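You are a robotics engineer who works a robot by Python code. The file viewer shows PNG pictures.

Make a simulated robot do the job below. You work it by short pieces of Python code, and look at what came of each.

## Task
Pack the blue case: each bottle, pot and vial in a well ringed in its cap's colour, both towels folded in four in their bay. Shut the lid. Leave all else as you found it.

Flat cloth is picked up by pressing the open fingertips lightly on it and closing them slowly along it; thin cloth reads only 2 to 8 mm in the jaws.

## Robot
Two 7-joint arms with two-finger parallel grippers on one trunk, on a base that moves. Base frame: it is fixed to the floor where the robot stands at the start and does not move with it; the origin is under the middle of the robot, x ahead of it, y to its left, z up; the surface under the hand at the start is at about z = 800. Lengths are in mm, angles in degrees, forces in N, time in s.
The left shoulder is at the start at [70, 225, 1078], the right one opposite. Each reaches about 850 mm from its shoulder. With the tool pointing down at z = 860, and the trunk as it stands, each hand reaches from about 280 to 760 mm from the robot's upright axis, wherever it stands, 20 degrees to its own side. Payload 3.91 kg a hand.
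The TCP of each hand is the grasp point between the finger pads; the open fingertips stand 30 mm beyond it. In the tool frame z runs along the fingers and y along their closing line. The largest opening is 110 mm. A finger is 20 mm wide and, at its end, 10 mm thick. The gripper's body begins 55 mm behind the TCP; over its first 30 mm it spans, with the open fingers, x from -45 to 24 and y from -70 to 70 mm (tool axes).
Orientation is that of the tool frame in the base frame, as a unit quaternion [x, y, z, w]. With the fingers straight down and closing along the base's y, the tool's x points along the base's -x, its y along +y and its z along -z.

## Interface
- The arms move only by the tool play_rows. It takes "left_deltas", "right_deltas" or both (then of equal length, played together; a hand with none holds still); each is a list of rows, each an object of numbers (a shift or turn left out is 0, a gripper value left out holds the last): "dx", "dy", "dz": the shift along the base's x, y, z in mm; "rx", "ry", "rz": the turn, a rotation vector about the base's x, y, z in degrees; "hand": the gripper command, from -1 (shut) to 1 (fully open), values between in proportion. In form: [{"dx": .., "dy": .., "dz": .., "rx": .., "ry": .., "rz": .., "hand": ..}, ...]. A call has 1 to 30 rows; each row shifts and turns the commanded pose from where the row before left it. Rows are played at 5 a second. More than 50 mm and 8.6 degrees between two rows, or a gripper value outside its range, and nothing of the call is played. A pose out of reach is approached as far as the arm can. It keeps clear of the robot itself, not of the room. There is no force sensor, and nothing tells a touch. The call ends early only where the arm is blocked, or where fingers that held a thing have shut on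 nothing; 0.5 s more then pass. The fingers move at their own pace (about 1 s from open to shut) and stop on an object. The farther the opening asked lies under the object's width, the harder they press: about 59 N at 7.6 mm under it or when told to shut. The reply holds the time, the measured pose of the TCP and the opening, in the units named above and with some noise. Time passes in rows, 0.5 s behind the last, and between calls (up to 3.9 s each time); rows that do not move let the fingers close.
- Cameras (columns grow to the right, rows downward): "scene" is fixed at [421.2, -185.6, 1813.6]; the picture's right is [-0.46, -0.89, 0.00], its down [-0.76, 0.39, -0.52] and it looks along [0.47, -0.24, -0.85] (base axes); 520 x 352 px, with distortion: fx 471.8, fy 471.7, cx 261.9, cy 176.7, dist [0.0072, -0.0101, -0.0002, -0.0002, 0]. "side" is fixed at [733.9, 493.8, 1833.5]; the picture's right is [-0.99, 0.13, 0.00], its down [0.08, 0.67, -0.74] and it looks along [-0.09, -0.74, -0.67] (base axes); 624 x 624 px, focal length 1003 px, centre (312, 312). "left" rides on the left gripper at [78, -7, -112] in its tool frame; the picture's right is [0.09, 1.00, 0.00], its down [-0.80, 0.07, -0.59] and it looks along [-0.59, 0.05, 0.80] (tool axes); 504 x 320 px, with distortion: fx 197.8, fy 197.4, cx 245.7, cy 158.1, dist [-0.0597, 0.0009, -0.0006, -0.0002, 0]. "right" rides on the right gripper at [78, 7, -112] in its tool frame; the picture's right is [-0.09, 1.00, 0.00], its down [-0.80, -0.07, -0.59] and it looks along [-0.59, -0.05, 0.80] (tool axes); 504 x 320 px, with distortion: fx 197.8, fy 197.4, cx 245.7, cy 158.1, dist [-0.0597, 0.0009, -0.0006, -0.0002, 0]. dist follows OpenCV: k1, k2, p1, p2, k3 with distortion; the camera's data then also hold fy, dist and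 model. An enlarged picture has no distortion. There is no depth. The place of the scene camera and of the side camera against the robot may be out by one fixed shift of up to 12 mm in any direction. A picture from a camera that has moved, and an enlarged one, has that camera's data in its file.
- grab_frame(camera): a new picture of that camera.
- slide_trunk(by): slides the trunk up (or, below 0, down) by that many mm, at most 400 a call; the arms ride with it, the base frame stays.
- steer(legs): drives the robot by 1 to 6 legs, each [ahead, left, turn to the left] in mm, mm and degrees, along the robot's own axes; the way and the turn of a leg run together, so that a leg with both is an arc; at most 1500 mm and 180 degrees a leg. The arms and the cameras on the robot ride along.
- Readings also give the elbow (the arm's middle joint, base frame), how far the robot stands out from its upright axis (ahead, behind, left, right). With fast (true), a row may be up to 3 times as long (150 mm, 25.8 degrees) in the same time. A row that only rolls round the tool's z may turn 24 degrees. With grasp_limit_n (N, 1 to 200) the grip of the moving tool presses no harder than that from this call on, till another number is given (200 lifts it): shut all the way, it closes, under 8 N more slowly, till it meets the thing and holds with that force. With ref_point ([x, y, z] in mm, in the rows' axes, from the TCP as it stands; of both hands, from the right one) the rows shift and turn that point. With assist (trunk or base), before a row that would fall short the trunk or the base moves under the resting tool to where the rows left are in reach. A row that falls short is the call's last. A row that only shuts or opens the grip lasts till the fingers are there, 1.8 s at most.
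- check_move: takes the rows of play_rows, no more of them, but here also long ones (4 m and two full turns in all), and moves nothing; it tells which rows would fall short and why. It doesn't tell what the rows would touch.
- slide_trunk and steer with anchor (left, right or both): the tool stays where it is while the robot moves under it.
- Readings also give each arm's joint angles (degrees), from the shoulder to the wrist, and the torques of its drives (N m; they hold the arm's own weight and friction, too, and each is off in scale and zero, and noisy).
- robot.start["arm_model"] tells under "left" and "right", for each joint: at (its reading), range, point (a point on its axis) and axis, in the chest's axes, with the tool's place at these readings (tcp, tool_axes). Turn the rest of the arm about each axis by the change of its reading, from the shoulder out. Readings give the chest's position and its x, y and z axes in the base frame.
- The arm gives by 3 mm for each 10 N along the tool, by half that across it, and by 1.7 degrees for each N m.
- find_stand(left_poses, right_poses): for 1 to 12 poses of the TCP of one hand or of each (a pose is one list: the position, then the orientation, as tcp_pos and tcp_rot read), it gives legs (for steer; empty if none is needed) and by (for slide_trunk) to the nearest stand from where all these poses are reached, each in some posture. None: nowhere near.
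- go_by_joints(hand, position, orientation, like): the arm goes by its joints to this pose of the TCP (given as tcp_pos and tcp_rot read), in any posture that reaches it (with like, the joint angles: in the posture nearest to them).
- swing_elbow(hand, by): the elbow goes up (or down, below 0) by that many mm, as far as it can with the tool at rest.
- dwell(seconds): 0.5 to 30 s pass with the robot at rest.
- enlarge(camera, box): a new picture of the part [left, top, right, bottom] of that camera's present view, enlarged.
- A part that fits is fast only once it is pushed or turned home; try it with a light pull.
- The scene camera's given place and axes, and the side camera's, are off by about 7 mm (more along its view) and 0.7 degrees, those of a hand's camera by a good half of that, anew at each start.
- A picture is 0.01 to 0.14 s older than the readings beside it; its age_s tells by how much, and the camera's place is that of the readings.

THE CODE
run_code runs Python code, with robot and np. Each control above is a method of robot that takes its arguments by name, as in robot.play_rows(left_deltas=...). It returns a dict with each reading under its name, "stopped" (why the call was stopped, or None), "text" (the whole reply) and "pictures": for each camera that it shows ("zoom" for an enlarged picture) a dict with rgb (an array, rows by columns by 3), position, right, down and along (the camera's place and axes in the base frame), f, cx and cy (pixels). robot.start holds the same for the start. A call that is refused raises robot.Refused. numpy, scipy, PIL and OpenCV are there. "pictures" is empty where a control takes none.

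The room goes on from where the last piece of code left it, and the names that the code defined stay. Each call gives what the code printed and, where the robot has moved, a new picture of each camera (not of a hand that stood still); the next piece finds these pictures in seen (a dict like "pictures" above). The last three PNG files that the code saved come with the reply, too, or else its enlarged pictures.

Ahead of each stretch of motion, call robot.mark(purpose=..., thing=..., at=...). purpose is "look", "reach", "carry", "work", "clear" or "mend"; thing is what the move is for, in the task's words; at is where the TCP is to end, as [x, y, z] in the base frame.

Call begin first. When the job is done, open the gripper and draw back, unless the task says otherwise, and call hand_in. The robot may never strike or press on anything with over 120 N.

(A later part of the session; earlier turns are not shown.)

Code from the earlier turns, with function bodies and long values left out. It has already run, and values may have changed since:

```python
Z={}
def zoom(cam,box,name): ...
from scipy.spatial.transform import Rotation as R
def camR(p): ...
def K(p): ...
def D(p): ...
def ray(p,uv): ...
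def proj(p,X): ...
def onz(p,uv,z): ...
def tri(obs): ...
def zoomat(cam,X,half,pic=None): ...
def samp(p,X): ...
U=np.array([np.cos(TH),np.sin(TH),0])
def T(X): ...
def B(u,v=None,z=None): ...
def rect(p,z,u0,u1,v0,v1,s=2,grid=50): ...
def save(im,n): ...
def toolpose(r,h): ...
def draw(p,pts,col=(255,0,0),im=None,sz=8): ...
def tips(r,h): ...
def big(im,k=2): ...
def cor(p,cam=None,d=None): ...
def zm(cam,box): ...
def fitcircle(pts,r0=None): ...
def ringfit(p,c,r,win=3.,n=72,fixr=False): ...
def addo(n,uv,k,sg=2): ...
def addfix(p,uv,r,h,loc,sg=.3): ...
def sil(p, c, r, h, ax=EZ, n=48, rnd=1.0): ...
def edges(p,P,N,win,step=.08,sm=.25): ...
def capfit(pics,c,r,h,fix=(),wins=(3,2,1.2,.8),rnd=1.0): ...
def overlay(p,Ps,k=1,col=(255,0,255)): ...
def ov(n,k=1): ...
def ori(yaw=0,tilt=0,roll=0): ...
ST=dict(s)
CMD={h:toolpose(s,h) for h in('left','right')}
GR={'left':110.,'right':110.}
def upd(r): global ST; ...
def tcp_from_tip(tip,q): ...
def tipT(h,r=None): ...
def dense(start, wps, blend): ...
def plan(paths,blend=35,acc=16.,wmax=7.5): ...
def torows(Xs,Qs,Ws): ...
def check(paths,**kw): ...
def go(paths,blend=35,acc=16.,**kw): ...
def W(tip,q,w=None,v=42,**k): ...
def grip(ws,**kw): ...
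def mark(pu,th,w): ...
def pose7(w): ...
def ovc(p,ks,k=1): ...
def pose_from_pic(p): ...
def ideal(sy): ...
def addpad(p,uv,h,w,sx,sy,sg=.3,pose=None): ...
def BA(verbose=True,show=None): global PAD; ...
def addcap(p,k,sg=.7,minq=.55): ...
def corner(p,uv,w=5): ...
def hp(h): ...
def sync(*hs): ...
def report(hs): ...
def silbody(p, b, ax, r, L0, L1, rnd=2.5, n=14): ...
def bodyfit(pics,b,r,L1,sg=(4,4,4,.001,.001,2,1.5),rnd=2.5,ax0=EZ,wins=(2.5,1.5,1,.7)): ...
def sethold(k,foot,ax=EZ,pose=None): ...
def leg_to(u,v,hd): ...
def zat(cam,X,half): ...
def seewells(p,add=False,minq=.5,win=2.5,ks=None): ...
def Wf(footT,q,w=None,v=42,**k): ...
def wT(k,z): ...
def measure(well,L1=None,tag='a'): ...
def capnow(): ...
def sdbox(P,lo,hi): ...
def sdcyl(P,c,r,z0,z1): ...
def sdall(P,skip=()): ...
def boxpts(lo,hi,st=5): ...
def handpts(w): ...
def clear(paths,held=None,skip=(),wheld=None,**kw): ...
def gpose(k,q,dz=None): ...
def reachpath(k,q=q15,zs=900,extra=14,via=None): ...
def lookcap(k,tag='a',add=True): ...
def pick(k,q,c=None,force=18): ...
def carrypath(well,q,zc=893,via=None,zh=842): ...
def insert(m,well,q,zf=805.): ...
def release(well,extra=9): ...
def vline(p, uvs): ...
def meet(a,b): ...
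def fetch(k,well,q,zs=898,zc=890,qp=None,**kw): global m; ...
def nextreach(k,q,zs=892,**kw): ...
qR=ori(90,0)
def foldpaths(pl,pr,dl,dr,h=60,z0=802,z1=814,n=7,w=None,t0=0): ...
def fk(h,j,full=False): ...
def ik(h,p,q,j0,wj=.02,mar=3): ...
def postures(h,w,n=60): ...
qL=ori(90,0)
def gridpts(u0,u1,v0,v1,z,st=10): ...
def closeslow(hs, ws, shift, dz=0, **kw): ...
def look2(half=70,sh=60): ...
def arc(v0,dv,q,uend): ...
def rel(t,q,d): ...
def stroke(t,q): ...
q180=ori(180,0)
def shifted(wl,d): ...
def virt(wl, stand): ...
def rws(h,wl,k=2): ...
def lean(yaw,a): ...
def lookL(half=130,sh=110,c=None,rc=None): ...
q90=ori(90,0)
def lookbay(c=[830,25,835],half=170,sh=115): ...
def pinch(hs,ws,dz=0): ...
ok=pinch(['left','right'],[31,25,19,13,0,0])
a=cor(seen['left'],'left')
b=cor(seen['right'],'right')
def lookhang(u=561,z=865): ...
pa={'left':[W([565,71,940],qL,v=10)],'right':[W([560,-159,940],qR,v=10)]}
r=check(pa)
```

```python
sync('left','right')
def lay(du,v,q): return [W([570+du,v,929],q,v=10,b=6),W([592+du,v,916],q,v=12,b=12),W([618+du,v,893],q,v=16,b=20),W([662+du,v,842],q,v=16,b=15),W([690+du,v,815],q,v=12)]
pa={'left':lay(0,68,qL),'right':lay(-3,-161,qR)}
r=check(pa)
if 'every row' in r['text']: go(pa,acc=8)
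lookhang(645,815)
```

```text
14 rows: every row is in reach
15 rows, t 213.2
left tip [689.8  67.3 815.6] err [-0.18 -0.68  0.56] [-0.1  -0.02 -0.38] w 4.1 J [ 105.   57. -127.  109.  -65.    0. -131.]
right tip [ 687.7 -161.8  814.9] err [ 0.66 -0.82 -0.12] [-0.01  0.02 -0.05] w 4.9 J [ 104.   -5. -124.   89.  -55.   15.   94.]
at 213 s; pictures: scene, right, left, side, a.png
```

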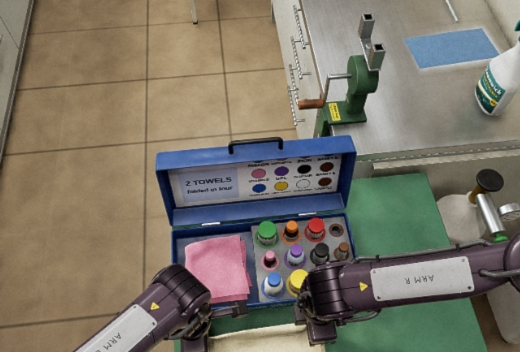

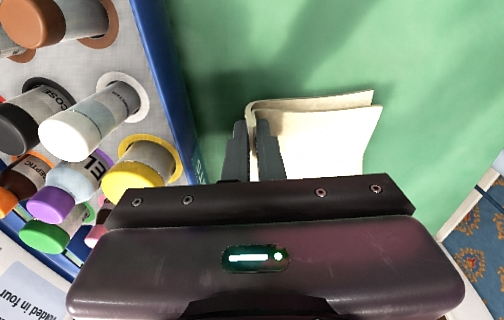

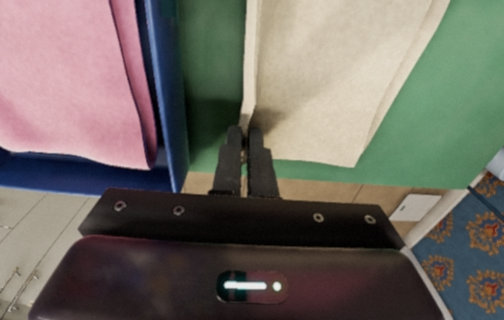

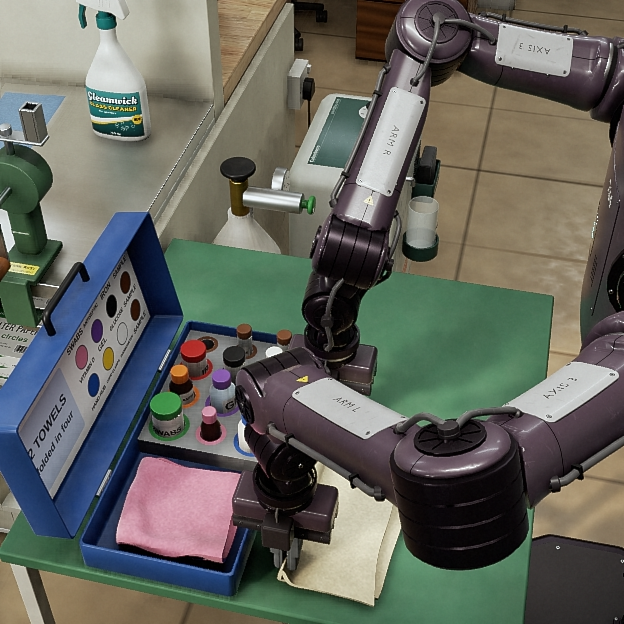

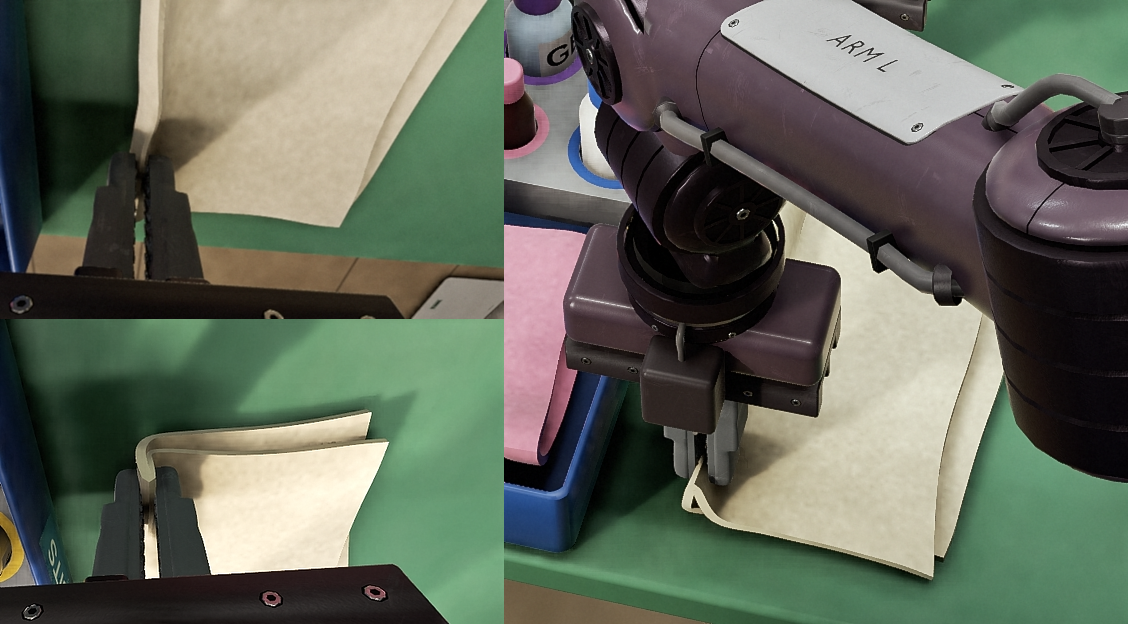

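```python
sync('left','right');L0=tipT('left');R0=tipT('right')
def rel2(t,q): return [W(t+[2,0,1],q,15,v=4,b=0),W(t+[9,0,4],q,23,v=4,b=3),W(t+[14,0,14],q,23,v=7,b=5),W(t+[13,0,50],q,23,v=18,b=14)]
pa={'left':rel2(L0,qL)+[W([670,30,890],ori(125,0),50),W([645,-45,870],q180,66)],'right':rel2(R0,qR)+[W([670,-270,910],qR,40),W([630,-390,960],qR,50)]}
clear({'left':pa['left']});clear({'right':pa['right']});r=check(pa)
if 'every row' in r['text']:
    mark('clear','cream towel',pa['left'][-1]);go(pa)
    Z['t1']=zm('side',[260,400,484,624]);Z['t2']=zm('left',[40,0,460,266])
    save(np.hstack([rect(cor(Z['t1']),808,540,750,-200,120,1.8),rect(cor(Z['t2']),808,540,750,-200,120,1.8)]),'a')
```

```text
clear: [((9.6, 4.8), ('fing', 'wall'))]
clear: [((11.0, 5.0), ('fing', 'wall'))]
22 rows: every row is in reach
22 rows, t 218.6
left tip [644.5 -44.4 869.6] err [-0.17  0.67 -0.44] [-0.18  0.53 -0.12] w 66.1 J [ 108.   46. -117.  122.  -71.    3.  -16.]
right tip [ 630.1 -390.4  960.3] err [ 0.13 -0.55  0.28] [0.21 0.01 0.02] w 48.6 J [ 133.   43. -126.  130.  -67.   20.   81.]
at 219 s; pictures: scene, right, left, side, a.png
```

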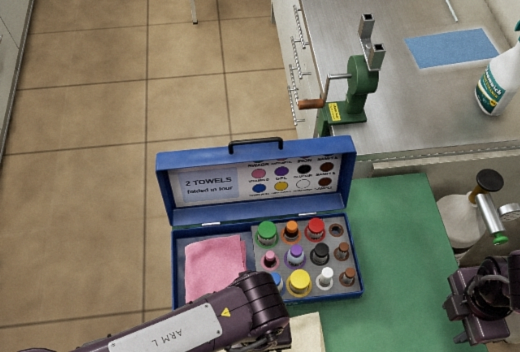

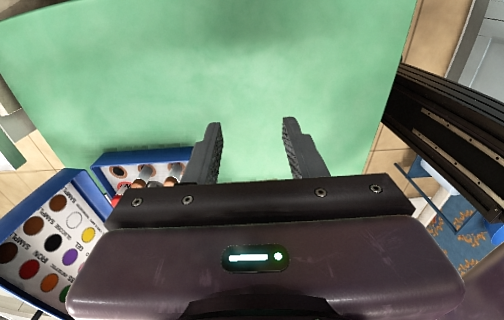

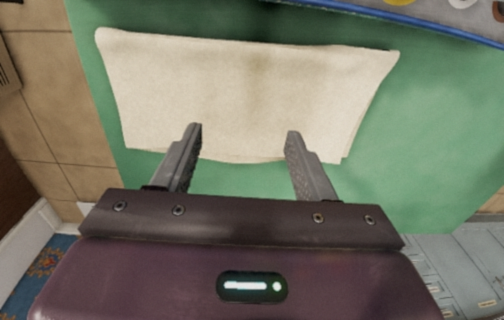

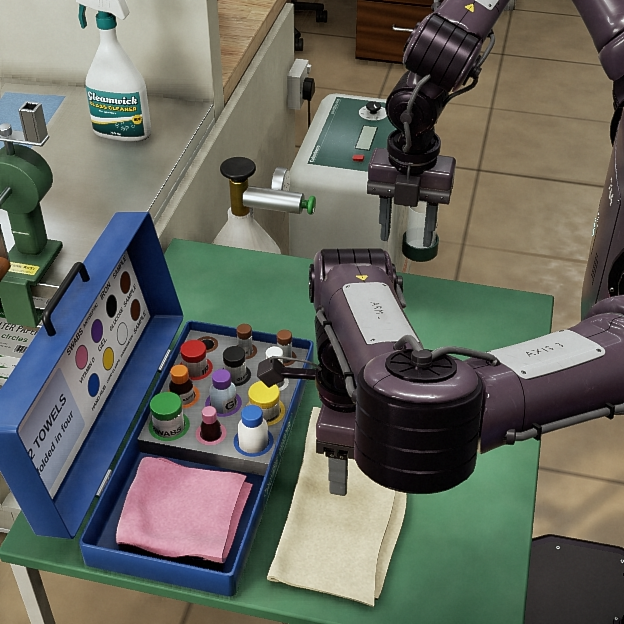

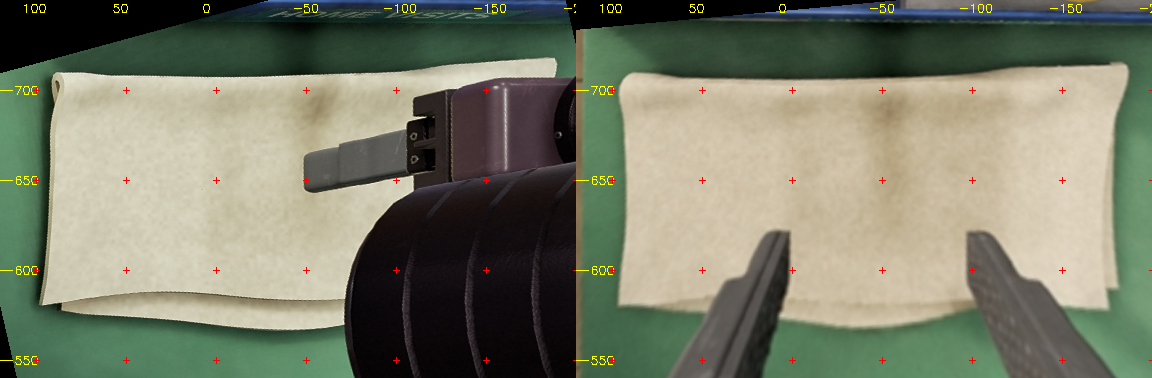

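```python
def pinch(hs,ws,dz=0,re=-2.):
    z={h:[0,0,0] for h in hs}
    r=closeslow(hs,ws,z,dz=dz,grasp_limit_n=40);n=0
    while r['stopped'] and n<5:
        sync(*hs);n+=1;wn=max(ST[h+'_gripper_width'] for h in hs);rest=[w for w in ws if w<wn-2] or [0]
        rows={h+'_deltas':[dict(dz=re if i==0 else 0.,hand=float(w/55-1)) for i,w in enumerate(rest)] for h in hs}
        for h in hs: CMD[h]=(CMD[h][0]+[0,0,re],CMD[h][1]);GR[h]=0.
        r=upd(robot.play_rows(**rows));print(r['stopped']);report(hs)
    return not r['stopped'] and all(2.5<ST[h+'_gripper_width']<16 for h in hs)
sync('left');mark('reach','cream towel',W([643,-48,805],q180))
go({'left':[W([643,-48,816],q180,66,v=20,b=0),W([643,-48,802.5],q180,66,v=7)]})
mark('work','cream towel',CMD['left'][0])
ok=pinch(['left'],[61,56,51,46,41,36,31,26,20,14,0,0],re=-3.);print(ok)
lookL(200,100,rc=120)
```

```text
6 rows, t 220.1
left tip [642.8 -48.1 805.5] err [-0.39 -0.19  2.95] [ 0.24 -0.38  0.39] w 66.1 J [  99.   43. -121.  118.  -65.   -6.  -18.]
left tip [643.7 -48.3 805.7] err [ 0.54 -0.43  3.16] [ 0.17 -0.23  0.11] w 4.9 J [  99.   43. -121.  117.  -65.   -6.  -18.]
True
at 226 s; pictures: scene, left, side, a.png
```

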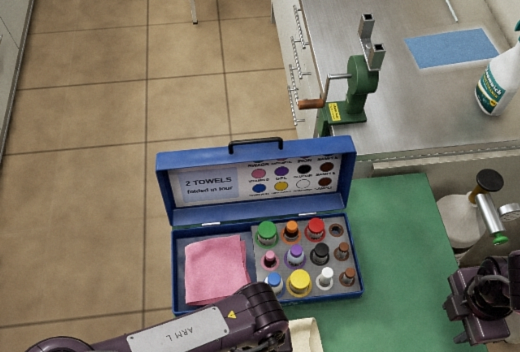

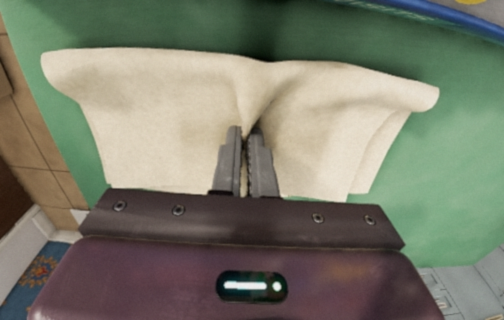

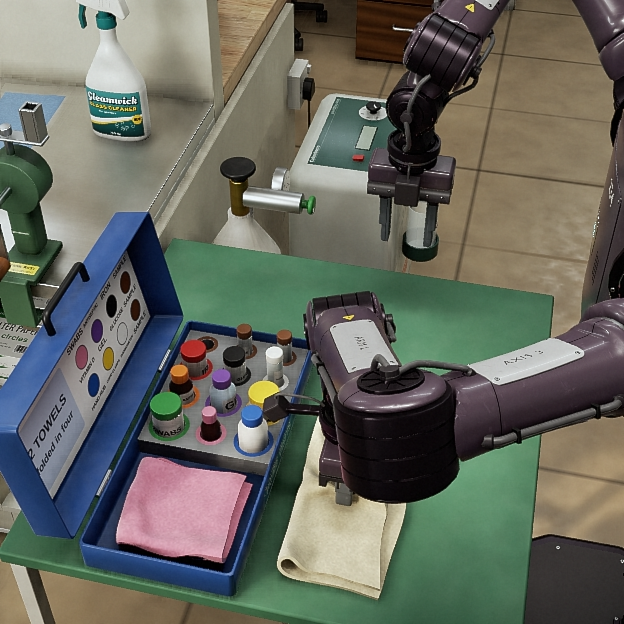

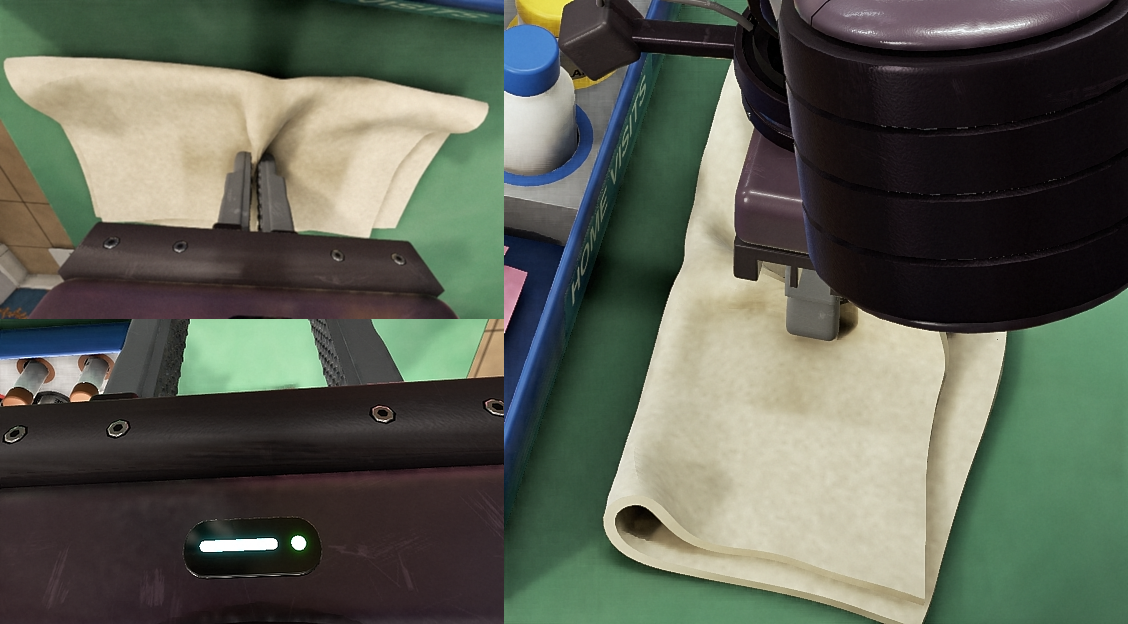

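```python
a=cor(zm('left',[20,10,460,230]));b=cor(zm('side',[260,460,424,624]))
save(np.hstack([rect(a,808,540,750,-200,120,2),rect(b,806,540,750,-200,120,2)]),'a')
save(np.hstack([big(zm('left',[170,30,330,131])['rgb'],1.5),big(zm('scene',[270,305,340,352])['rgb'],1.5)[:478]]),'b')
```

```text
at 226 s; pictures: a.png, b.png
```

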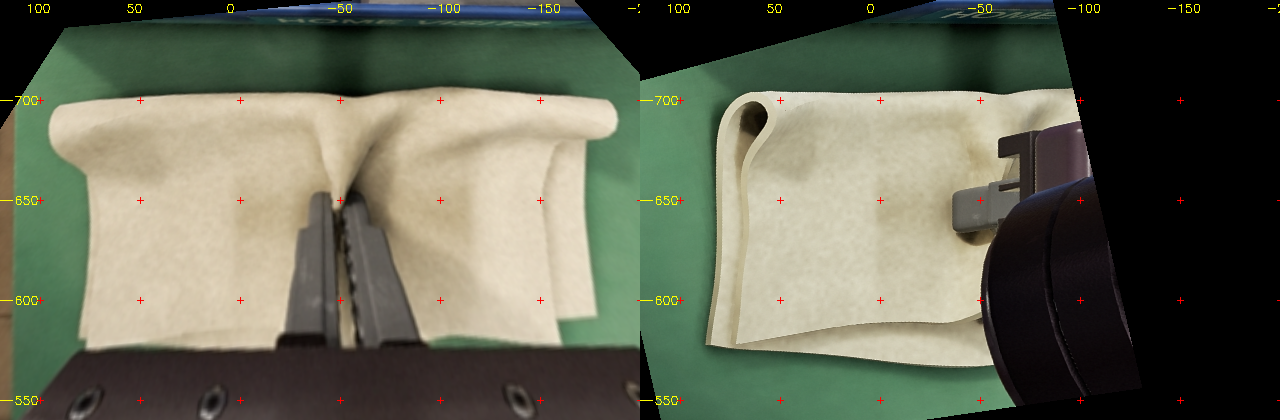

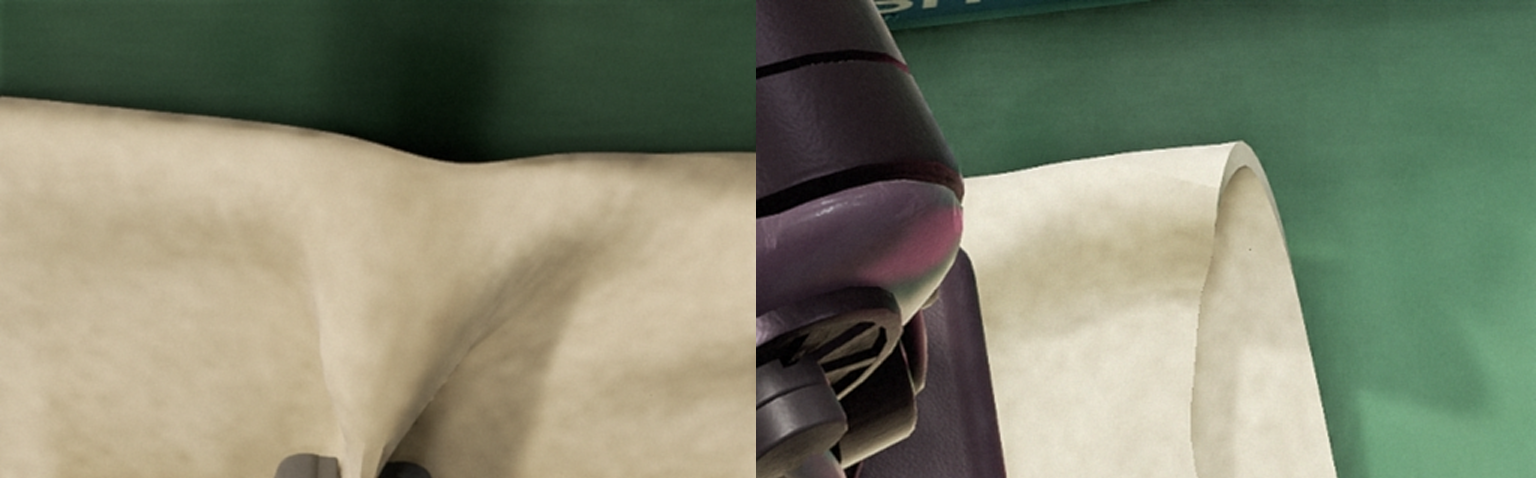

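```python
mark('mend','cream towel',W([643,70,806],q180))
rows=[dict(dz=1.0 if i==0 else 0.,hand=float(w/55-1)) for i,w in enumerate([14,22,31,40,49,58,67,67])]
r=upd(robot.play_rows(left_deltas=rows));GR['left']=67.;CMD['left']=(CMD['left'][0]+[0,0,1],CMD['left'][1]);print(r['stopped']);report(['left'])
def rolled(yaw,a): return R.from_rotvec(-U*np.radians(a))*ori(yaw,0)   # fingers point to the right by a
qe=rolled(180,5);print(T(qe.apply([0,0,1])*100))
pa={'left':[W([643,-48,836],q180,67,v=18,b=10),W([643,40,842],qe,52,b=15),W([643,70,832],qe,52,v=22)]}
ext=[W([643,70,803],qe),W([643,48,803],qe),W([648,20,900],qe),W([660,-40,1040],q180),W([700,0,1075],ori(135,0)),W([800,24,1085],q90),W([900,24,1075],q90),W([900,24,1050],q90),W([770,24,935],q90),W([810,24,905],q90),W([865,24,850],q90)]
print(robot.check_move(left_deltas=rws('left',pa['left']+ext,2))['text'][:400])
go(pa)
a=cor(zm('left',[60,0,480,266]));b=cor(zm('side',[260,400,484,624]))
save(np.hstack([rect(a,806,540,750,-200,130,2),rect(b,806,540,750,-200,130,2)]),'a')
```

```text
None
left tip [643.9 -48.2 805.7] err [ 0.57 -0.3   2.25] [ 0.24 -0.61  0.  ] w 66.1 J [ 100.   42. -122.  118.  -64.   -6.  -18.]
[  0.   -8.7 -99.6]
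every row is in reach
8 rows, t 229.9
left tip [642.8  69.3 832.2] err [-0.2  -0.75  0.2 ] [ 0.12 -0.08 -0.06] w 51.7 J [ 105.   70. -123.  119.  -68.   -1.  -44.]
at 230 s; pictures: scene, left, side, a.png
```

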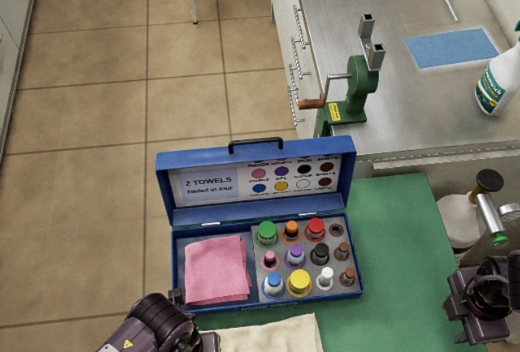

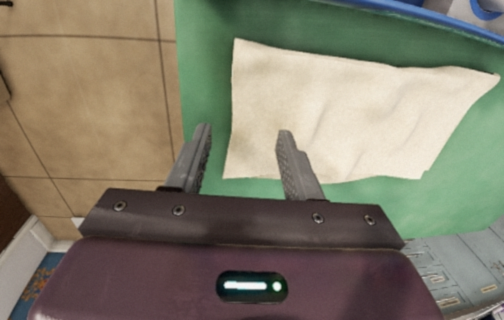

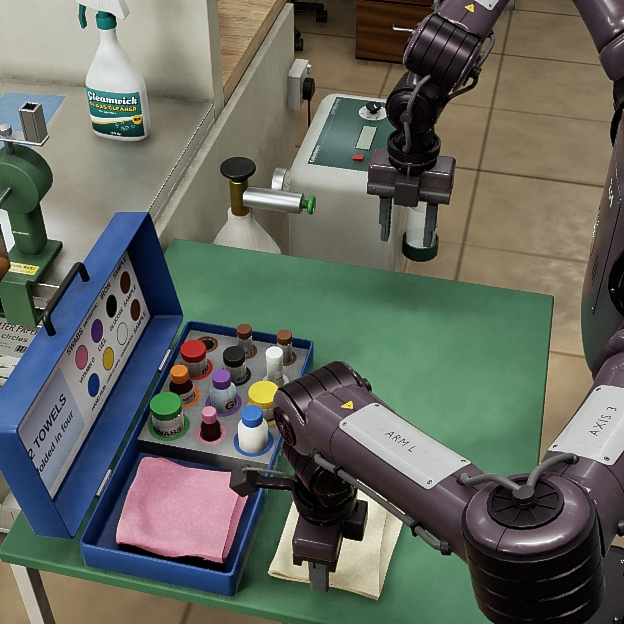

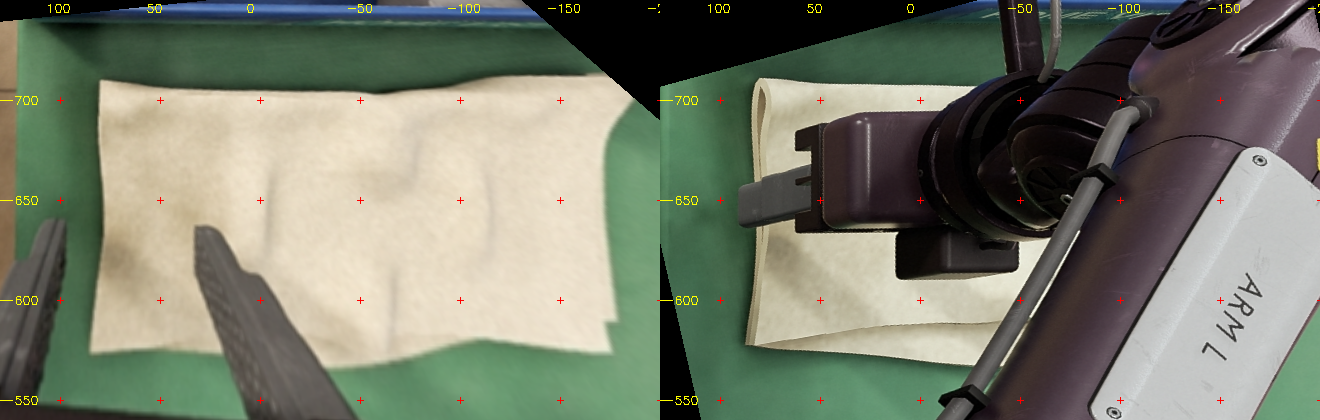

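```python
sync('left')
go({'left':[W([643,57,814],qe,55,v=16,b=0),W([643,56.5,802.3],qe,55,v=6)]})
mark('work','cream towel',W([643,33,804],qe))
r=closeslow(['left'],[50,45,40,35,30],{'left':[0,-1,0]},grasp_limit_n=40)
def lookend():
    t=tipT('left');Z['pl']=zat('left',B(t+[15,0,5]),120);Z['ps']=zat('side',B(t+[0,10,5]),75)
    save(np.hstack([big(Z['pl']['rgb'],2)[:624],Z['ps']['rgb']]),'a')
lookend()
```

```text
5 rows, t 231.2
left tip [643.1  56.3 803.3] err [ 0.08 -0.25  0.98] [ 0.1  -0.03  0.43] w 54.5 J [ 100.   66. -124.  117.  -63.   -4.  -42.]
left tip [643.   44.9 803.7] err [0.  1.1 1.4] [-0.33 -0.03  0.52] w 30.4 J [ 100.   65. -123.  117.  -63.   -4.  -40.]
at 233 s; pictures: scene, left, side, a.png
```

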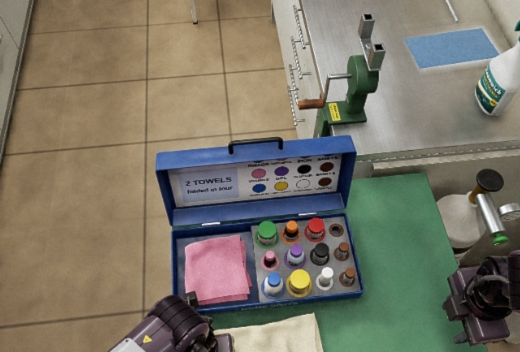

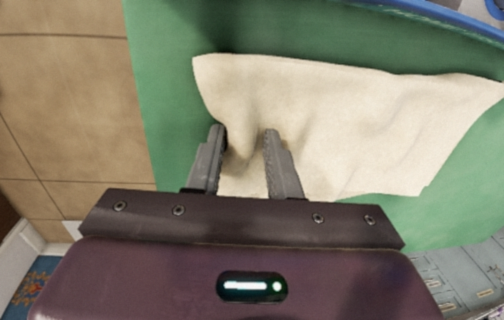

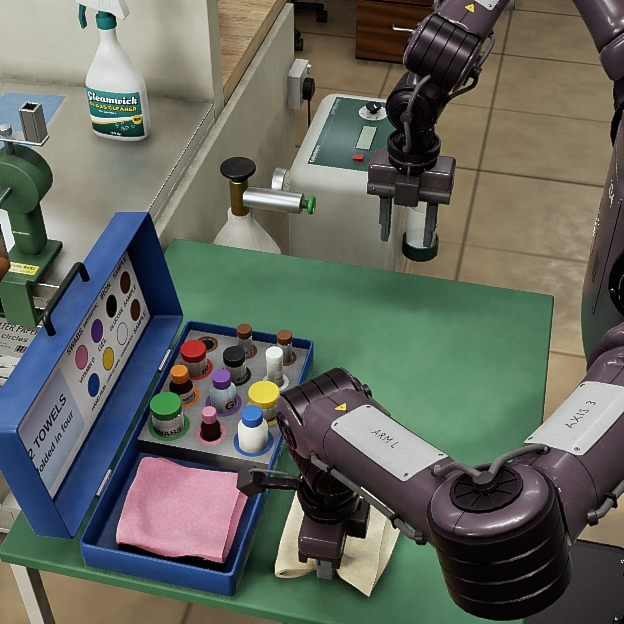

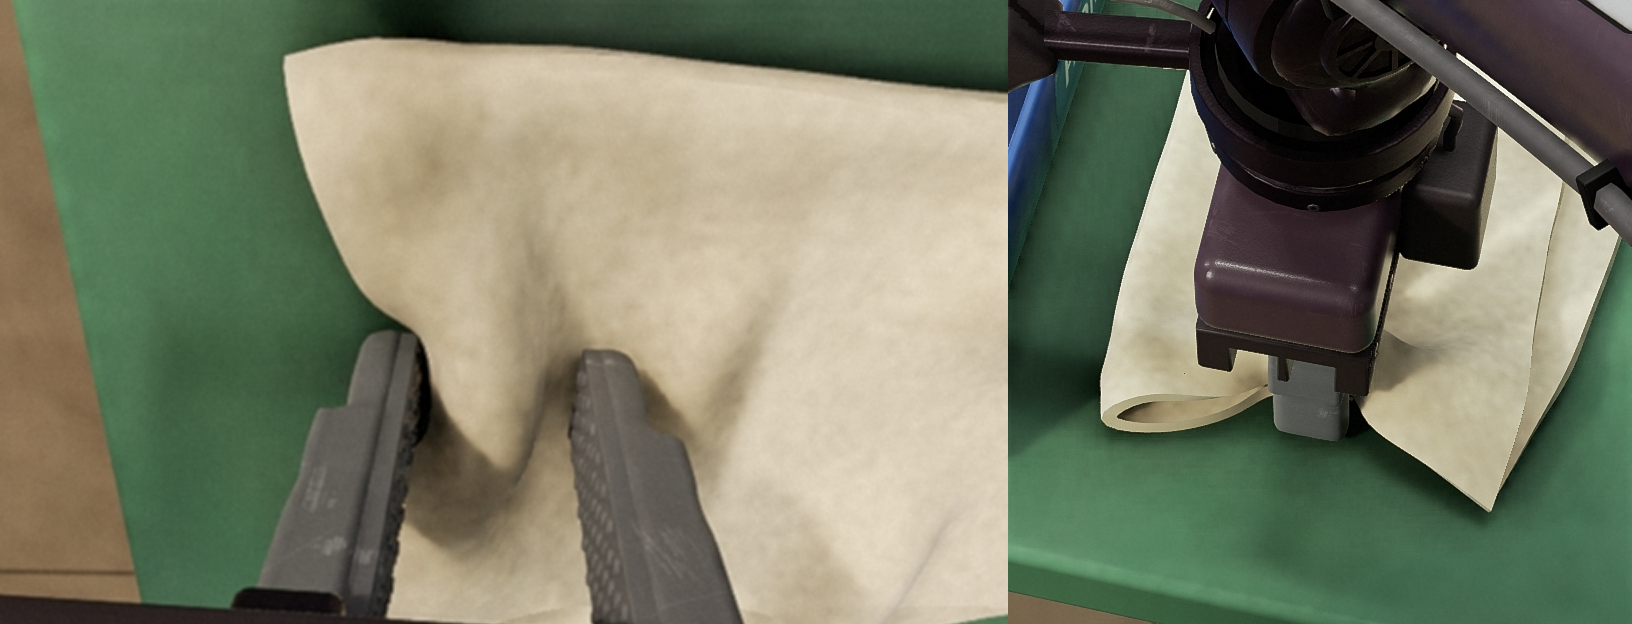

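```python
r=closeslow(['left'],[25,20,14,0,0],{'left':[0,-1,0]},dz=-.8)
lookend()
```

```text
left tip [643.8  35.4 805.1] err [0.54 2.3  3.63] [ 0.17 -0.56  0.24] w 9.2 J [ 100.   63. -122.  118.  -63.   -4.  -38.]
at 234 s; pictures: scene, left, side, a.png
```

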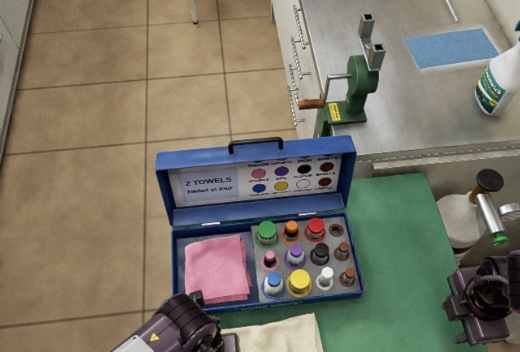

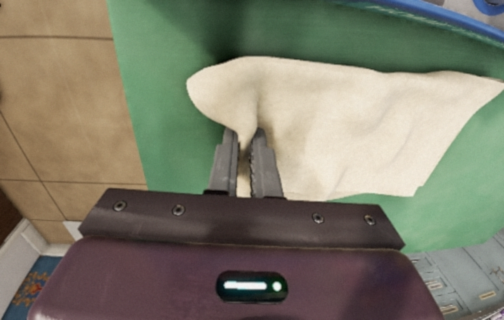

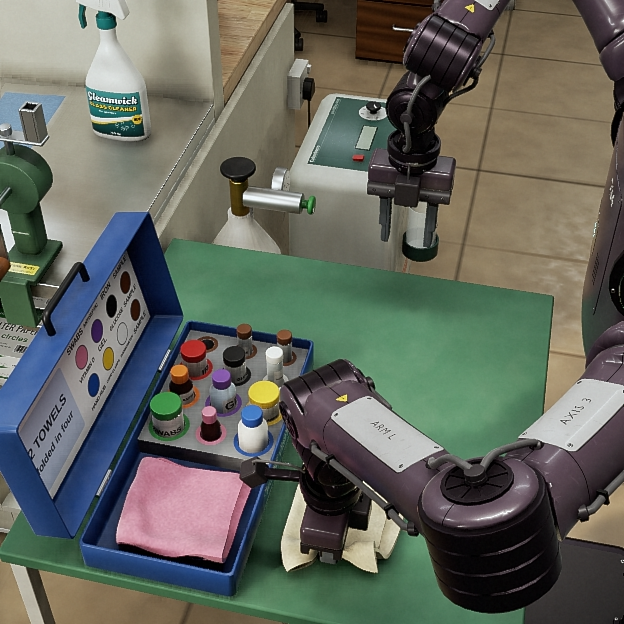

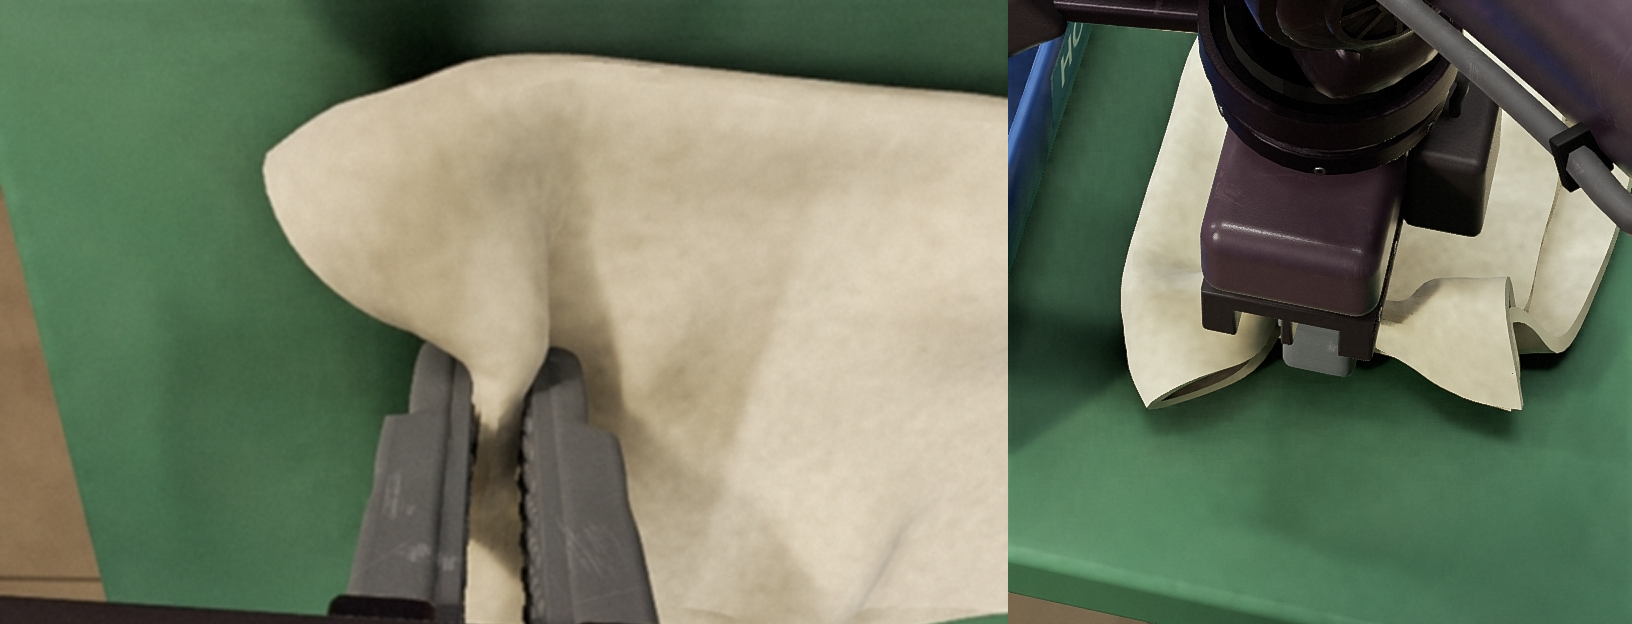

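```python
pa={'left':[W([644,30,840],qe,v=14,b=15),W([648,-5,920],rolled(180,3),v=22,b=30),W([655,-45,1035],q180,v=24,b=25),W([665,-15,1075],ori(140,0),v=22,b=25),W([720,24,1082],q90,v=22)]}
r=check(pa)
if 'every row' in r['text']:
    mark('carry','cream towel',W([865,24,850],q90));go(pa,acc=8)
    Z['pl']=zat('left',B(720,24,960),130);Z['ps']=zat('side',B(720,24,970),150);Z['pc']=zat('scene',B(720,24,950),90)
    save(np.hstack([np.vstack([Z['pl']['rgb'],Z['pc']['rgb'][:,:504]])[:624],Z['ps']['rgb']]),'a')
```

```text
26 rows: every row is in reach
29 rows, t 240.3
left tip [ 720.7   24.5 1081.7] err [ 0.73  0.63 -0.34] [-0.34  0.14  0.4 ] w 7.6 J [ 151.   37. -140.  106.  -73.   42. -125.]
at 241 s; pictures: scene, left, side, a.png
```

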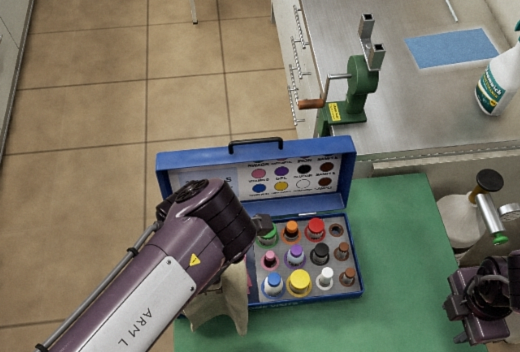

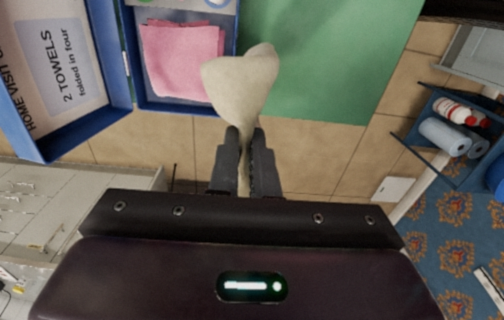

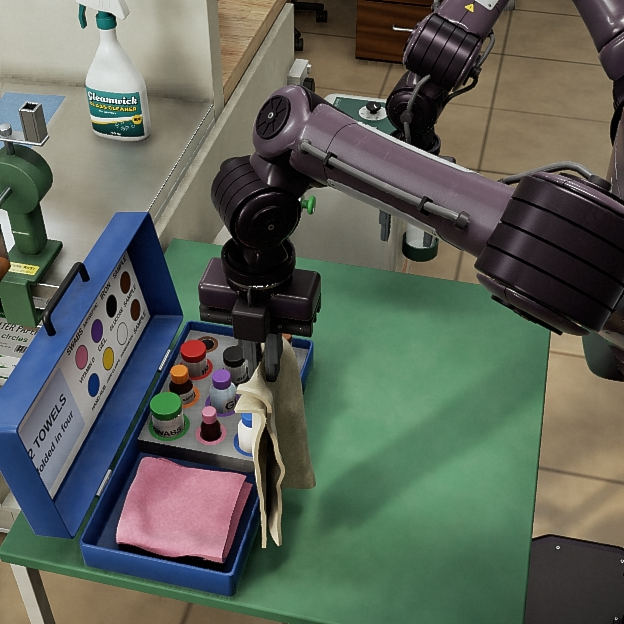

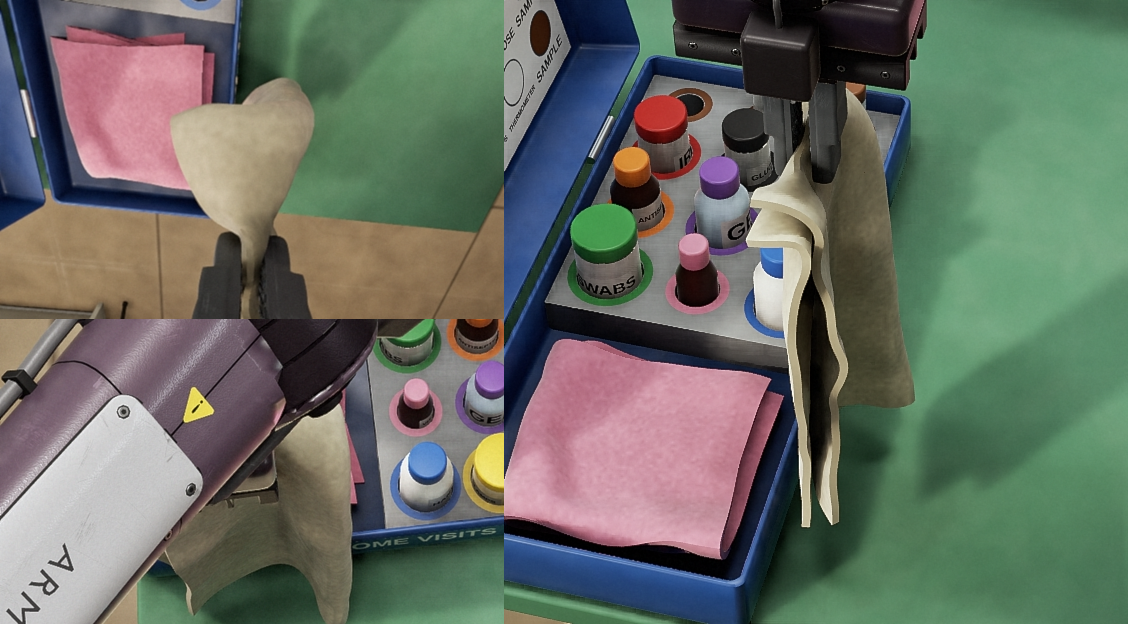

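```python
pc_=cor(zm('scene',[165,255,285,352]));ps_=cor(Z['ps'])
save(big(pc_['rgb'],2),'a');Z['pc2']=pc_
for n,uv in[('open A',(303,525)),('open B',(331,522)),('tube',(409,403))]:
    d=ray(ps_,uv);print(n,[T(ps_['position']+d*(z-ps_['position'][2])/d[2]).round().tolist() for z in(850,865,880)])
```

```text
open A [[716.0, 75.0, 850.0], [713.0, 85.0, 865.0], [710.0, 95.0, 880.0]]
open B [[701.0, 70.0, 850.0], [698.0, 80.0, 865.0], [695.0, 90.0, 880.0]]
tube [[678.0, -21.0, 850.0], [675.0, -10.0, 865.0], [672.0, 2.0, 880.0]]
at 243 s; pictures: a.png
```

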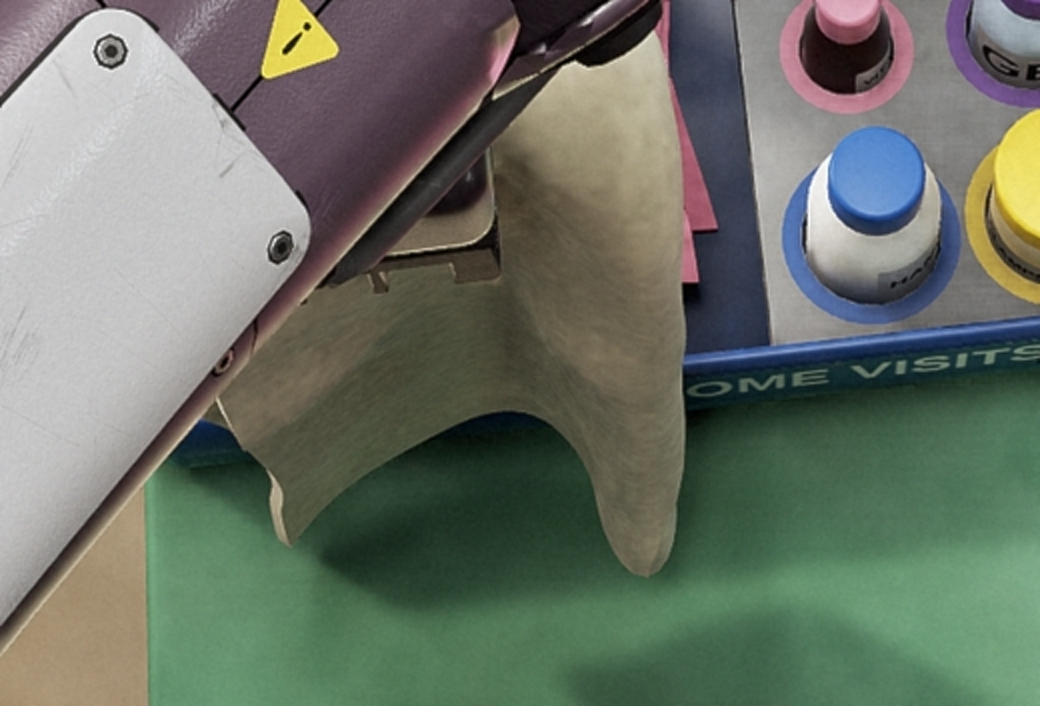

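```python
pc_=Z['pc2']
print(T(tri([(pc_,(145,273)),(ps_,(331,522))])[0]),T(tri([(pc_,(324,288)),(ps_,(409,403))])[0]))
sync('left')
pa={'left':[W([703,24,1062],q90,v=12,b=12),W([708,24,1044],q90,v=12,b=12),W([748,24,1032],lean(90,4),v=14,b=20),W([782,24,1002],lean(90,9),v=15,b=20),W([822,24,964],lean(90,14),v=15,b=20),W([862,24,931],lean(90,18),v=13,b=15),W([890,24,919],lean(90,20),v=10)]}
clear(pa);r=check(pa)
if 'every row' in r['text']:
    go(pa,acc=8);lookbay([830,25,850])
```

```text
[699.4  77.3 861.4] [679.  -17.5 855.3]
clear: []
21 rows: every row is in reach
22 rows, t 248.1
left tip [889.7  23.1 918.9] err [-0.37 -1.05 -0.17] [ 0.22 -0.18  0.03] w 7.4 J [ 113.   38. -126.   87.  -56.    4. -131.]
at 249 s; pictures: scene, left, side, a.png
```

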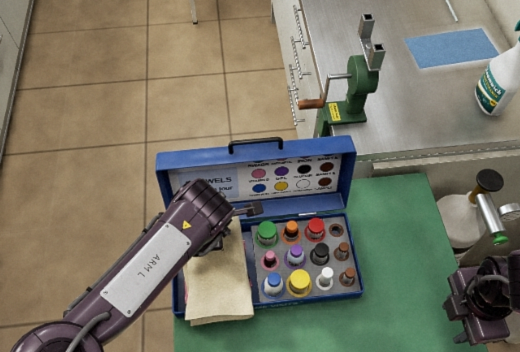

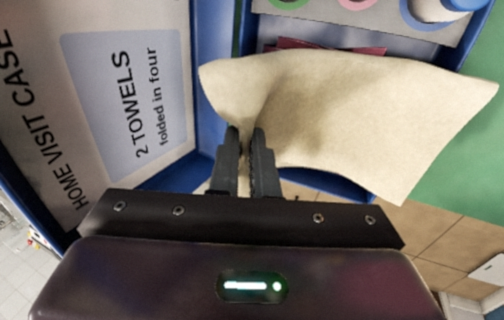

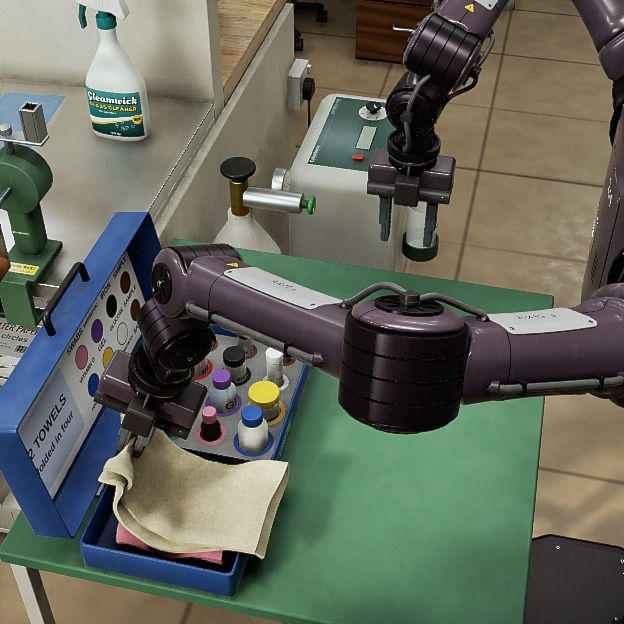

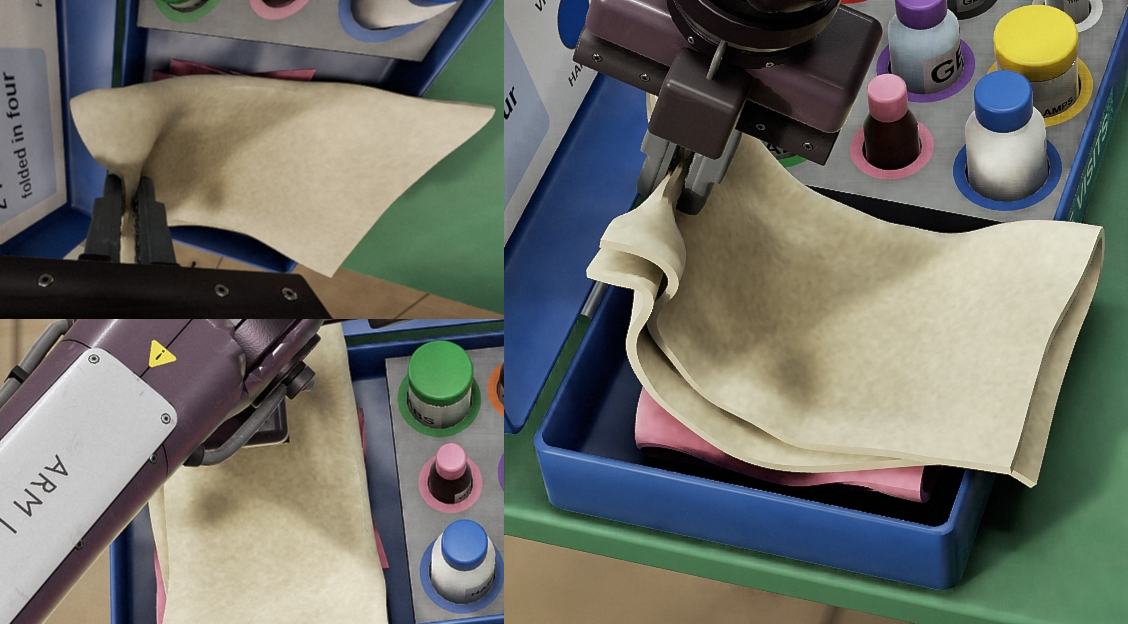

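```python
pl_,ps_=cor(Z['pl']),cor(Z['ps'])
print('open',T(tri([(pl_,(331,276)),(ps_,(529,486))])[0]),'tube',T(tri([(pl_,(493,106)),(ps_,(599,228))])[0]))
sync('left')
pa={'left':[W([908,23,926],lean(90,27),v=9,b=10),W([922,23,938],lean(90,32),v=9)]}
res=clear(pa);r=check(pa)
if 'every row' in r['text'] and min([v[0] for v in res.values()]+[99])>8:
    go(pa,acc=8);lookbay([830,25,850])
```

```text
open [714.6  94.9 853.4] tube [716.1 -44.5 858.3]
clear: []
5 rows: every row is in reach
6 rows, t 250.2
left tip [922.6  22.9 938.3] err [ 0.62 -0.16  0.33] [0.09 0.08 0.04] w 7.4 J [ 112.   42. -123.   90.  -50.   -8. -132.]
at 251 s; pictures: scene, left, side, a.png
```

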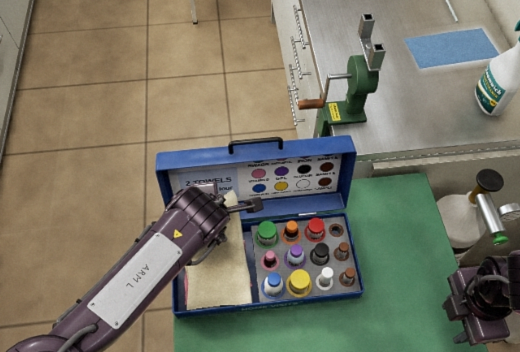

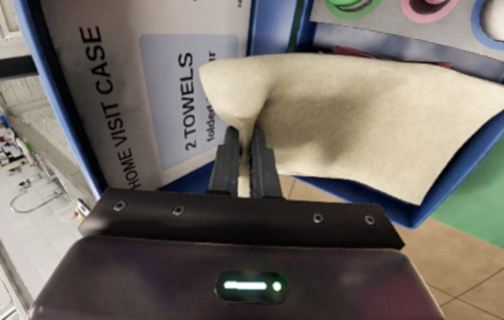

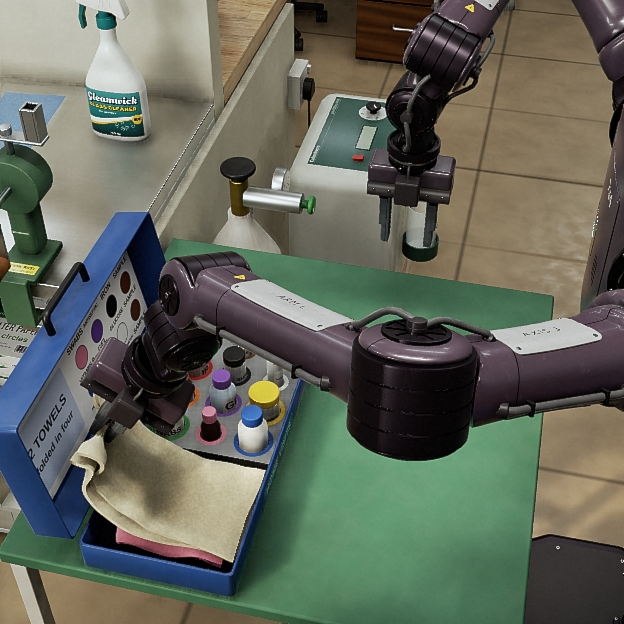

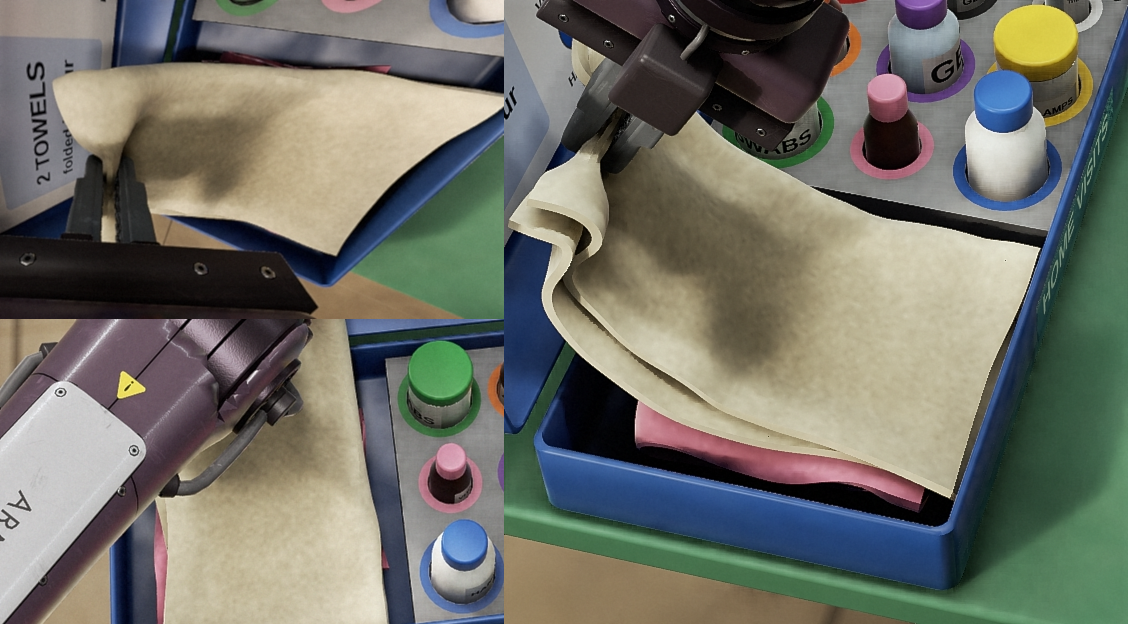

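```python
sync('left');ql=lean(90,32)
pa={'left':[W([925,23,953],ql,v=8,b=0),W([900,23,932],ql,v=13,b=20),W([868,23,912],ql,v=13,b=20),W([840,23,890],ql,v=12,b=15),W([818,23,862],ql,v=9)]}
res=clear(pa);r=check(pa)
if 'every row' in r['text'] and min([v[0] for v in res.values()]+[99])>8:
    mark('work','cream towel',pa['left'][-1]);go(pa,acc=8);lookbay([830,25,850])
```

```text
clear: [((15.8, 0.0), ('fing', 'lid'))]
15 rows: every row is in reach
16 rows, t 255.0
left tip [817.8  23.8 861.9] err [-0.2   0.8  -0.13] [0.08 0.01 0.  ] w 7.4 J [ 105.   55. -124.  111.  -46.  -25. -131.]
at 255 s; pictures: scene, left, side, a.png
```

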